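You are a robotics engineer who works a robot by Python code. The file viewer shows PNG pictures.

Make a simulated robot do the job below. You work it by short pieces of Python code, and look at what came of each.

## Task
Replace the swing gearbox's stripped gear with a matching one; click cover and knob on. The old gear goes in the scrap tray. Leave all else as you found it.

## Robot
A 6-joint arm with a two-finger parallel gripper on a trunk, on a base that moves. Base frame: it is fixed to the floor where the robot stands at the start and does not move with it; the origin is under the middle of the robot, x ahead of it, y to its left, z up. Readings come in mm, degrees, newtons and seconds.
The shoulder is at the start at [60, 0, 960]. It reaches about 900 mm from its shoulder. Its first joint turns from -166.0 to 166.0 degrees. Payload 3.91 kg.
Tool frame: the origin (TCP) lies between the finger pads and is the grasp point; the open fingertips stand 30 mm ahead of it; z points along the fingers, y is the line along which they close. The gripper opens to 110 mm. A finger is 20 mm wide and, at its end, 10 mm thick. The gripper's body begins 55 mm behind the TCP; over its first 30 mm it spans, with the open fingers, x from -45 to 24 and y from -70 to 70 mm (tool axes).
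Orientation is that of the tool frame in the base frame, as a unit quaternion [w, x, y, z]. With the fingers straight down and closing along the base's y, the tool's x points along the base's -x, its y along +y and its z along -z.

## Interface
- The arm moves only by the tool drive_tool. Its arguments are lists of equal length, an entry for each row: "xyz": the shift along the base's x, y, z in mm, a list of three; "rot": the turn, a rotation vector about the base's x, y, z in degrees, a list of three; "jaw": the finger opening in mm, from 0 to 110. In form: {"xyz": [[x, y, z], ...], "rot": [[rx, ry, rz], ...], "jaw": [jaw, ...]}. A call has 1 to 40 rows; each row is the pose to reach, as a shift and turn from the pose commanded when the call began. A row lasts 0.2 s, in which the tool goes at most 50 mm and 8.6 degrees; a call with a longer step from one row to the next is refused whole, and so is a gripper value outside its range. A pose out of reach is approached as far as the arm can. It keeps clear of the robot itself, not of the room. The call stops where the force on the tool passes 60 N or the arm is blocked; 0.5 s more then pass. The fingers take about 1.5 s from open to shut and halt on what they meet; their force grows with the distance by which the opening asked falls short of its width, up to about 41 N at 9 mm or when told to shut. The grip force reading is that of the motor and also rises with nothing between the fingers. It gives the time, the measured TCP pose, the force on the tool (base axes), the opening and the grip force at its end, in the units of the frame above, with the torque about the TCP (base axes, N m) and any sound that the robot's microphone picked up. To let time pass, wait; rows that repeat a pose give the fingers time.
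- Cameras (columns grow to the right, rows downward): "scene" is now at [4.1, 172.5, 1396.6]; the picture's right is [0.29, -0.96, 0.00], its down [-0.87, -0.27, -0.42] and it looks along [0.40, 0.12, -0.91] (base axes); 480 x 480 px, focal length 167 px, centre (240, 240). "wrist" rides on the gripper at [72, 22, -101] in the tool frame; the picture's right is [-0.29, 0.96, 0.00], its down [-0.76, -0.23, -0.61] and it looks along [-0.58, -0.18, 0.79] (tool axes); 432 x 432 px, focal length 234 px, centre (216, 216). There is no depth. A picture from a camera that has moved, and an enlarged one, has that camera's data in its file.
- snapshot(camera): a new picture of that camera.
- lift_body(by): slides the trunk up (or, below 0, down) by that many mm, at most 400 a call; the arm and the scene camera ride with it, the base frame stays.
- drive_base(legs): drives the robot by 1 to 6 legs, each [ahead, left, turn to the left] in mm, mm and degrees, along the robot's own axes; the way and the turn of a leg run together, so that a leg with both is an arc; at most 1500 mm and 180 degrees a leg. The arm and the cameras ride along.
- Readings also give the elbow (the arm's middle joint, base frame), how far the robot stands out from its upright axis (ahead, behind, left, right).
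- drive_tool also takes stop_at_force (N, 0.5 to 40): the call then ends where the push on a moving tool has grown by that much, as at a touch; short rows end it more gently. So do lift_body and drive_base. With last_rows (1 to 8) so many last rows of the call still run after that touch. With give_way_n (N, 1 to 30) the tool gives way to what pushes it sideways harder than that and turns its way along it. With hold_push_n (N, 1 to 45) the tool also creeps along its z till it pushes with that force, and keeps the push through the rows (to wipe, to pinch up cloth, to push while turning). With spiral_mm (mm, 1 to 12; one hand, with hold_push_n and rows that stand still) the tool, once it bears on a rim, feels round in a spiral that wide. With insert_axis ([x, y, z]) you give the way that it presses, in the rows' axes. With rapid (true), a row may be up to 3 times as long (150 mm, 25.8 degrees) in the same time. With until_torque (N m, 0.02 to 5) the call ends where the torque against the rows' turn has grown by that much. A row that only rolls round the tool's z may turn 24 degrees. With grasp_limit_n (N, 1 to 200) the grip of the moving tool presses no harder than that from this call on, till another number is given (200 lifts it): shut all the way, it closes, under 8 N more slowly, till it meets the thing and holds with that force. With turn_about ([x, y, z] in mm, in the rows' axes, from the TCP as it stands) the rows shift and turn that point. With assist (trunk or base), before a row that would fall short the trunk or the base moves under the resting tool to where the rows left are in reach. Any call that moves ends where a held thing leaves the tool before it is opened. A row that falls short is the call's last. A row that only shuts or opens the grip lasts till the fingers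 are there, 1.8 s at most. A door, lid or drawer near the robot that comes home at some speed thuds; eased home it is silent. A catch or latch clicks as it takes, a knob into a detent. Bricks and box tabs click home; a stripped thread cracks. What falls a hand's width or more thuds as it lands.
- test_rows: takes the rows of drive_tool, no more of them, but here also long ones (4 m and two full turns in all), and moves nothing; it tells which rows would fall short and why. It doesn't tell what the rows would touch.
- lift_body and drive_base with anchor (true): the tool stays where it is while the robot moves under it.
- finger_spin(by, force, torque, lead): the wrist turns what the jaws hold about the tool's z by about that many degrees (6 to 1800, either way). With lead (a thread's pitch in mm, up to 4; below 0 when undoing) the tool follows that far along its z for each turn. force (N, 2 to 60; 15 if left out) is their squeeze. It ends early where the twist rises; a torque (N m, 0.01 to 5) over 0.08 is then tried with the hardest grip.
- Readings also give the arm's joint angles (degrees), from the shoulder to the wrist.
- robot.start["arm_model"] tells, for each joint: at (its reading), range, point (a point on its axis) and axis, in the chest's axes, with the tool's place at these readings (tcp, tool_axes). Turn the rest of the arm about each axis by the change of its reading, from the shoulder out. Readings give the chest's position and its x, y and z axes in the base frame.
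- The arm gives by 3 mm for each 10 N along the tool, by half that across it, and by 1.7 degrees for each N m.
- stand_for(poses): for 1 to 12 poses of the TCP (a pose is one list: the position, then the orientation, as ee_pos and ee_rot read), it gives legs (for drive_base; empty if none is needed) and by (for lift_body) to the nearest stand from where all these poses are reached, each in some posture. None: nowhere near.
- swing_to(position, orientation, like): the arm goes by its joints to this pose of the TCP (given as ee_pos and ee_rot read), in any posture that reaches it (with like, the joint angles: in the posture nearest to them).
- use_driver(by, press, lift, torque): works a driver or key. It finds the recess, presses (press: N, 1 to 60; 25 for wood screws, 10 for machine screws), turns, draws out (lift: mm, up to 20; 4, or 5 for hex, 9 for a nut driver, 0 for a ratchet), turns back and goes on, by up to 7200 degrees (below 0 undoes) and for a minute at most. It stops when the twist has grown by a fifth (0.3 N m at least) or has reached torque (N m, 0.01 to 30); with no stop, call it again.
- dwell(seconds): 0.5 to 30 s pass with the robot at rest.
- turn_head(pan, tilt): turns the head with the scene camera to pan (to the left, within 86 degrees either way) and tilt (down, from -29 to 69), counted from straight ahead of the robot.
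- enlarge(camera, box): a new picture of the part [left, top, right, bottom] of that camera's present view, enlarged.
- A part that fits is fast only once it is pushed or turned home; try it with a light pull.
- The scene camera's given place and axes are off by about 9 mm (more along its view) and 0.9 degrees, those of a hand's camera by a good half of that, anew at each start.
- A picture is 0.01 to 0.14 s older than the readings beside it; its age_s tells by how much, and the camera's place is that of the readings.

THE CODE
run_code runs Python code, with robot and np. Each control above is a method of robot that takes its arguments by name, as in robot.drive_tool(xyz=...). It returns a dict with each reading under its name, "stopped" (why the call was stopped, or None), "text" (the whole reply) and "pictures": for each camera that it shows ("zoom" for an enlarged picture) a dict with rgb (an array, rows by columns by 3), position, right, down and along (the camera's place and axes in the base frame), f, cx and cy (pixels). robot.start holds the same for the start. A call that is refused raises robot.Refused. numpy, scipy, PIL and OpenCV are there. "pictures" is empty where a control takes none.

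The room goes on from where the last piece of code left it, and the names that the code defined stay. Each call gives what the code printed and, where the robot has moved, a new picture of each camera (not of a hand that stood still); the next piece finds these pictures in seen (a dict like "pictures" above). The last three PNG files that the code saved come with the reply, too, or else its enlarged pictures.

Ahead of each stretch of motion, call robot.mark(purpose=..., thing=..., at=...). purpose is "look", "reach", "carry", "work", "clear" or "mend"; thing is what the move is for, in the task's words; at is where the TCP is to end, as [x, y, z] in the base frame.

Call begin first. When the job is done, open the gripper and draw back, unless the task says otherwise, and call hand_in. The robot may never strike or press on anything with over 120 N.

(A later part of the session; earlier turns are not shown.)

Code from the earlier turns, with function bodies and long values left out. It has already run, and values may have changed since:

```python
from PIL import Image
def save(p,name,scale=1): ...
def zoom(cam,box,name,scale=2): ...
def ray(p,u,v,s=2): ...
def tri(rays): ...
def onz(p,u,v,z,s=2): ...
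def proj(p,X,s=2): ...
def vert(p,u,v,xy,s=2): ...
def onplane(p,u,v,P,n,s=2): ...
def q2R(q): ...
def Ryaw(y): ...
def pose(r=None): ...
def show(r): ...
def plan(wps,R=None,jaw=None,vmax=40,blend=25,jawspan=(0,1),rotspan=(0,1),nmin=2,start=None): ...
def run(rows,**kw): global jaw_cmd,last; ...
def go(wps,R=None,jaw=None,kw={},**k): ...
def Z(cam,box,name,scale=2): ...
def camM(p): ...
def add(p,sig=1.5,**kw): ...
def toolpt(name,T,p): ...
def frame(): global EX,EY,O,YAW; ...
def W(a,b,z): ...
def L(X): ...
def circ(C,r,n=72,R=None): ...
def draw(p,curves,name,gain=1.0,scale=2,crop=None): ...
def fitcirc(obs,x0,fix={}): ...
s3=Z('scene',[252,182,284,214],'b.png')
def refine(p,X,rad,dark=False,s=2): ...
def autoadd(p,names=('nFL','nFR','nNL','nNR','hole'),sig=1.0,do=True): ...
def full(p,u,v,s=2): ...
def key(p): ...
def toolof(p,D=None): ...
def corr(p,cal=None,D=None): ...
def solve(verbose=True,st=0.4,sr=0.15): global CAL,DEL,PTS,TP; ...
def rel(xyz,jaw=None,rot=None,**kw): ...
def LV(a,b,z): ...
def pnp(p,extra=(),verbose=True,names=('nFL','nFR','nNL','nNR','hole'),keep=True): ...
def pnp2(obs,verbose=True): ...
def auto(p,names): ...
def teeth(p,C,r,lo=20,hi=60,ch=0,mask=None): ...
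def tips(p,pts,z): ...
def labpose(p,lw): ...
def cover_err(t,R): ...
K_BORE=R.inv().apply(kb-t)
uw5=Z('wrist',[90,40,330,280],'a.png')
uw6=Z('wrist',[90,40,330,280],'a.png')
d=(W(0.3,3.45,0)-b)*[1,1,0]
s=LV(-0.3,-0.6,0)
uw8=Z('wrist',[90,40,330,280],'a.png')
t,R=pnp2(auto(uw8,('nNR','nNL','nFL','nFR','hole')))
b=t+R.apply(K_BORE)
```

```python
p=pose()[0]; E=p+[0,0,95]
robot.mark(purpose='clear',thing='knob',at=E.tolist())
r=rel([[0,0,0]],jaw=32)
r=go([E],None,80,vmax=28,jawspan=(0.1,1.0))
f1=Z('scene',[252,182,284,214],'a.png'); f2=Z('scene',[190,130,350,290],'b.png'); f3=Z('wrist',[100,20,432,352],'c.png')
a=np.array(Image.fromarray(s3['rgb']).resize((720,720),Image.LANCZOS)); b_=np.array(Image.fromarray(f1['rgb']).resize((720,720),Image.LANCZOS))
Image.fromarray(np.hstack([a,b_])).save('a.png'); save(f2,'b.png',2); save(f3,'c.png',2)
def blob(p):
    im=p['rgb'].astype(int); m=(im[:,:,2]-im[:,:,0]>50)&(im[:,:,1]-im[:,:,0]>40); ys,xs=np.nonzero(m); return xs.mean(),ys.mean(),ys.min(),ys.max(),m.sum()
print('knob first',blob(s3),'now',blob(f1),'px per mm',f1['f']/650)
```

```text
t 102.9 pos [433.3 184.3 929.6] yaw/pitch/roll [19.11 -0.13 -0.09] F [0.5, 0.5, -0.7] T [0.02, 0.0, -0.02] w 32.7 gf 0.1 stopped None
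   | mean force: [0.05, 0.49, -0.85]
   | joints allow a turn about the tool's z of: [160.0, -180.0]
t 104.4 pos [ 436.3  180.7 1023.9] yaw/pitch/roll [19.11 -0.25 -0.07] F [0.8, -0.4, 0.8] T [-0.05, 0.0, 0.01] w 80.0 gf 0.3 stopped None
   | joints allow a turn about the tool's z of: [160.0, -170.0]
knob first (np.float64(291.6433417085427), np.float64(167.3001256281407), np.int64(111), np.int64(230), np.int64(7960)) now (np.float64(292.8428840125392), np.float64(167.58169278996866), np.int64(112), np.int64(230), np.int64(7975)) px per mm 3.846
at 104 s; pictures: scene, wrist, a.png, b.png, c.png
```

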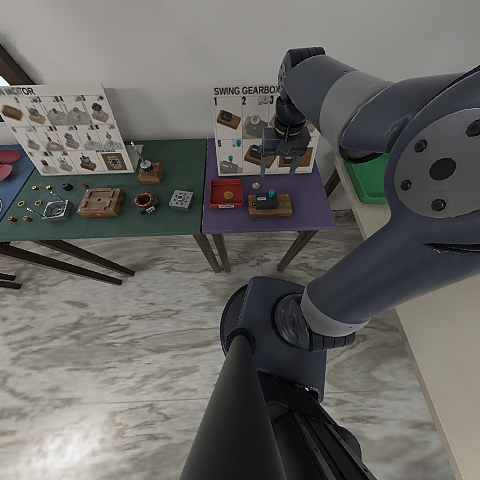

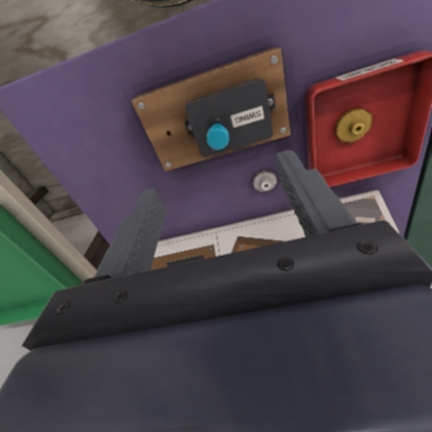

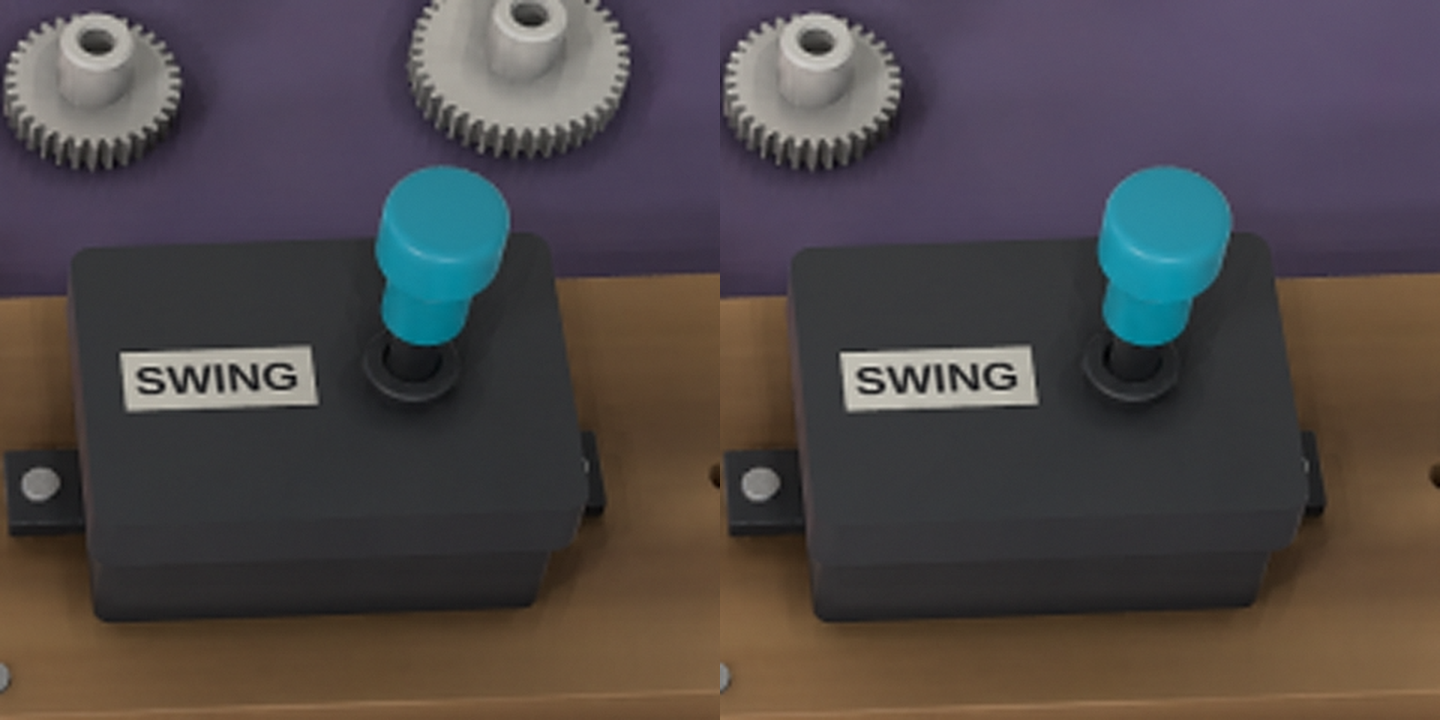

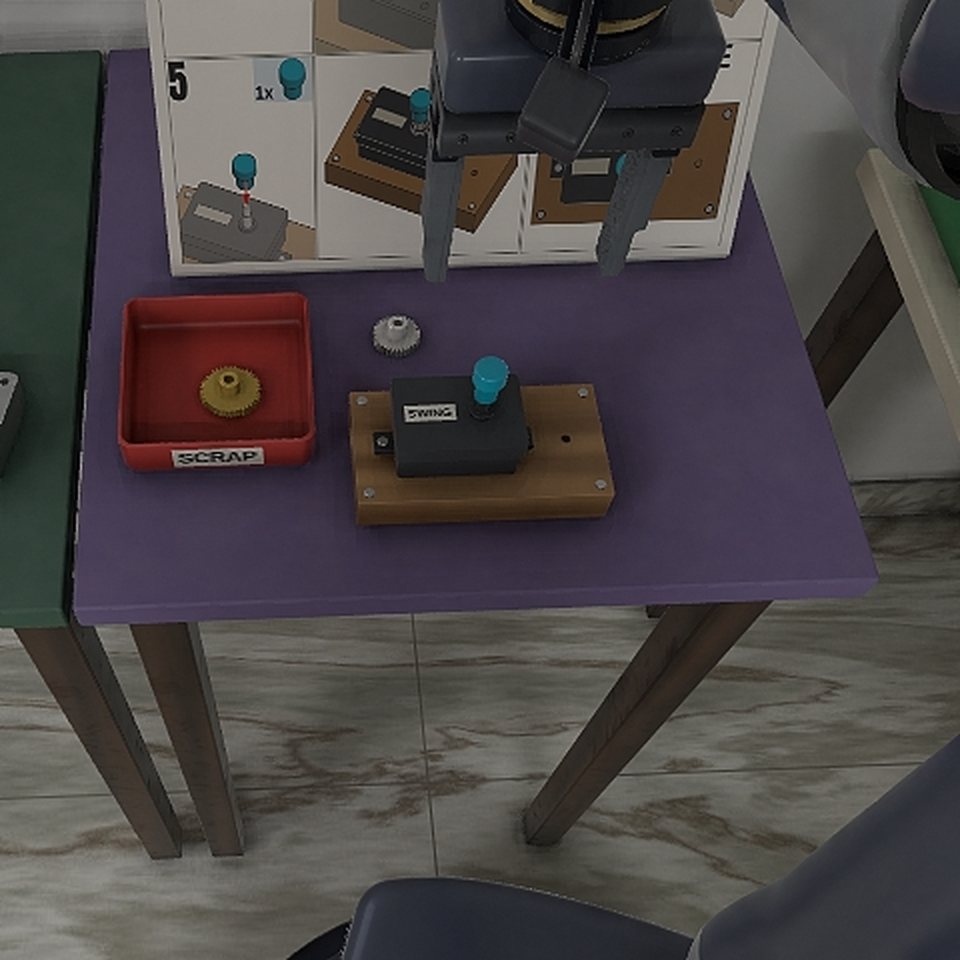

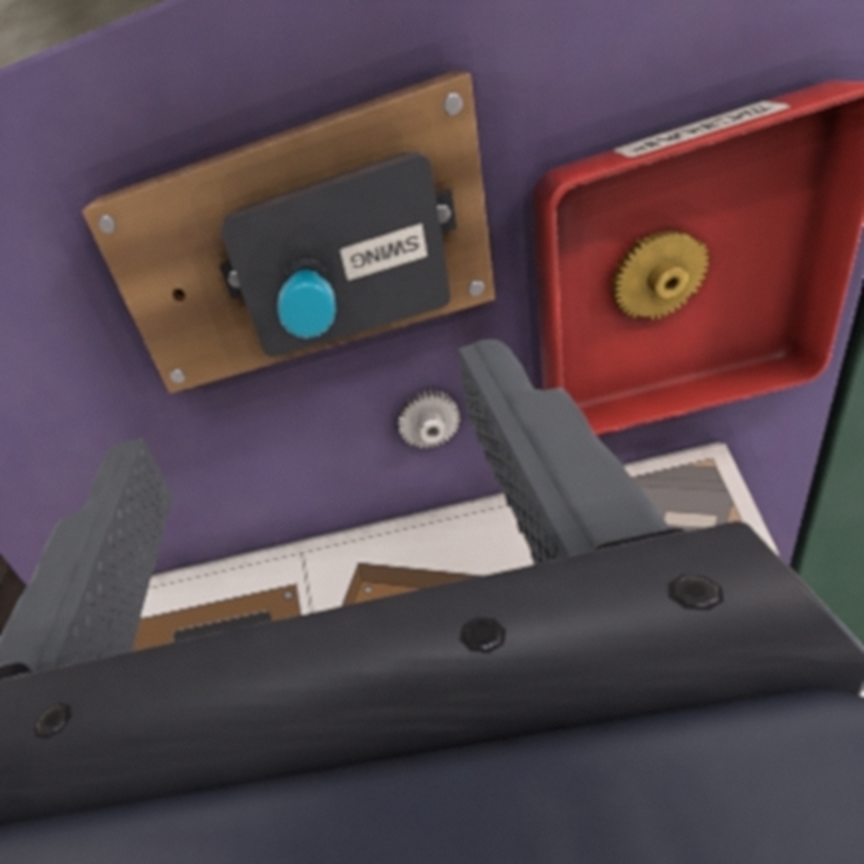

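Request:
hand_in()

```text
Handed in.
```

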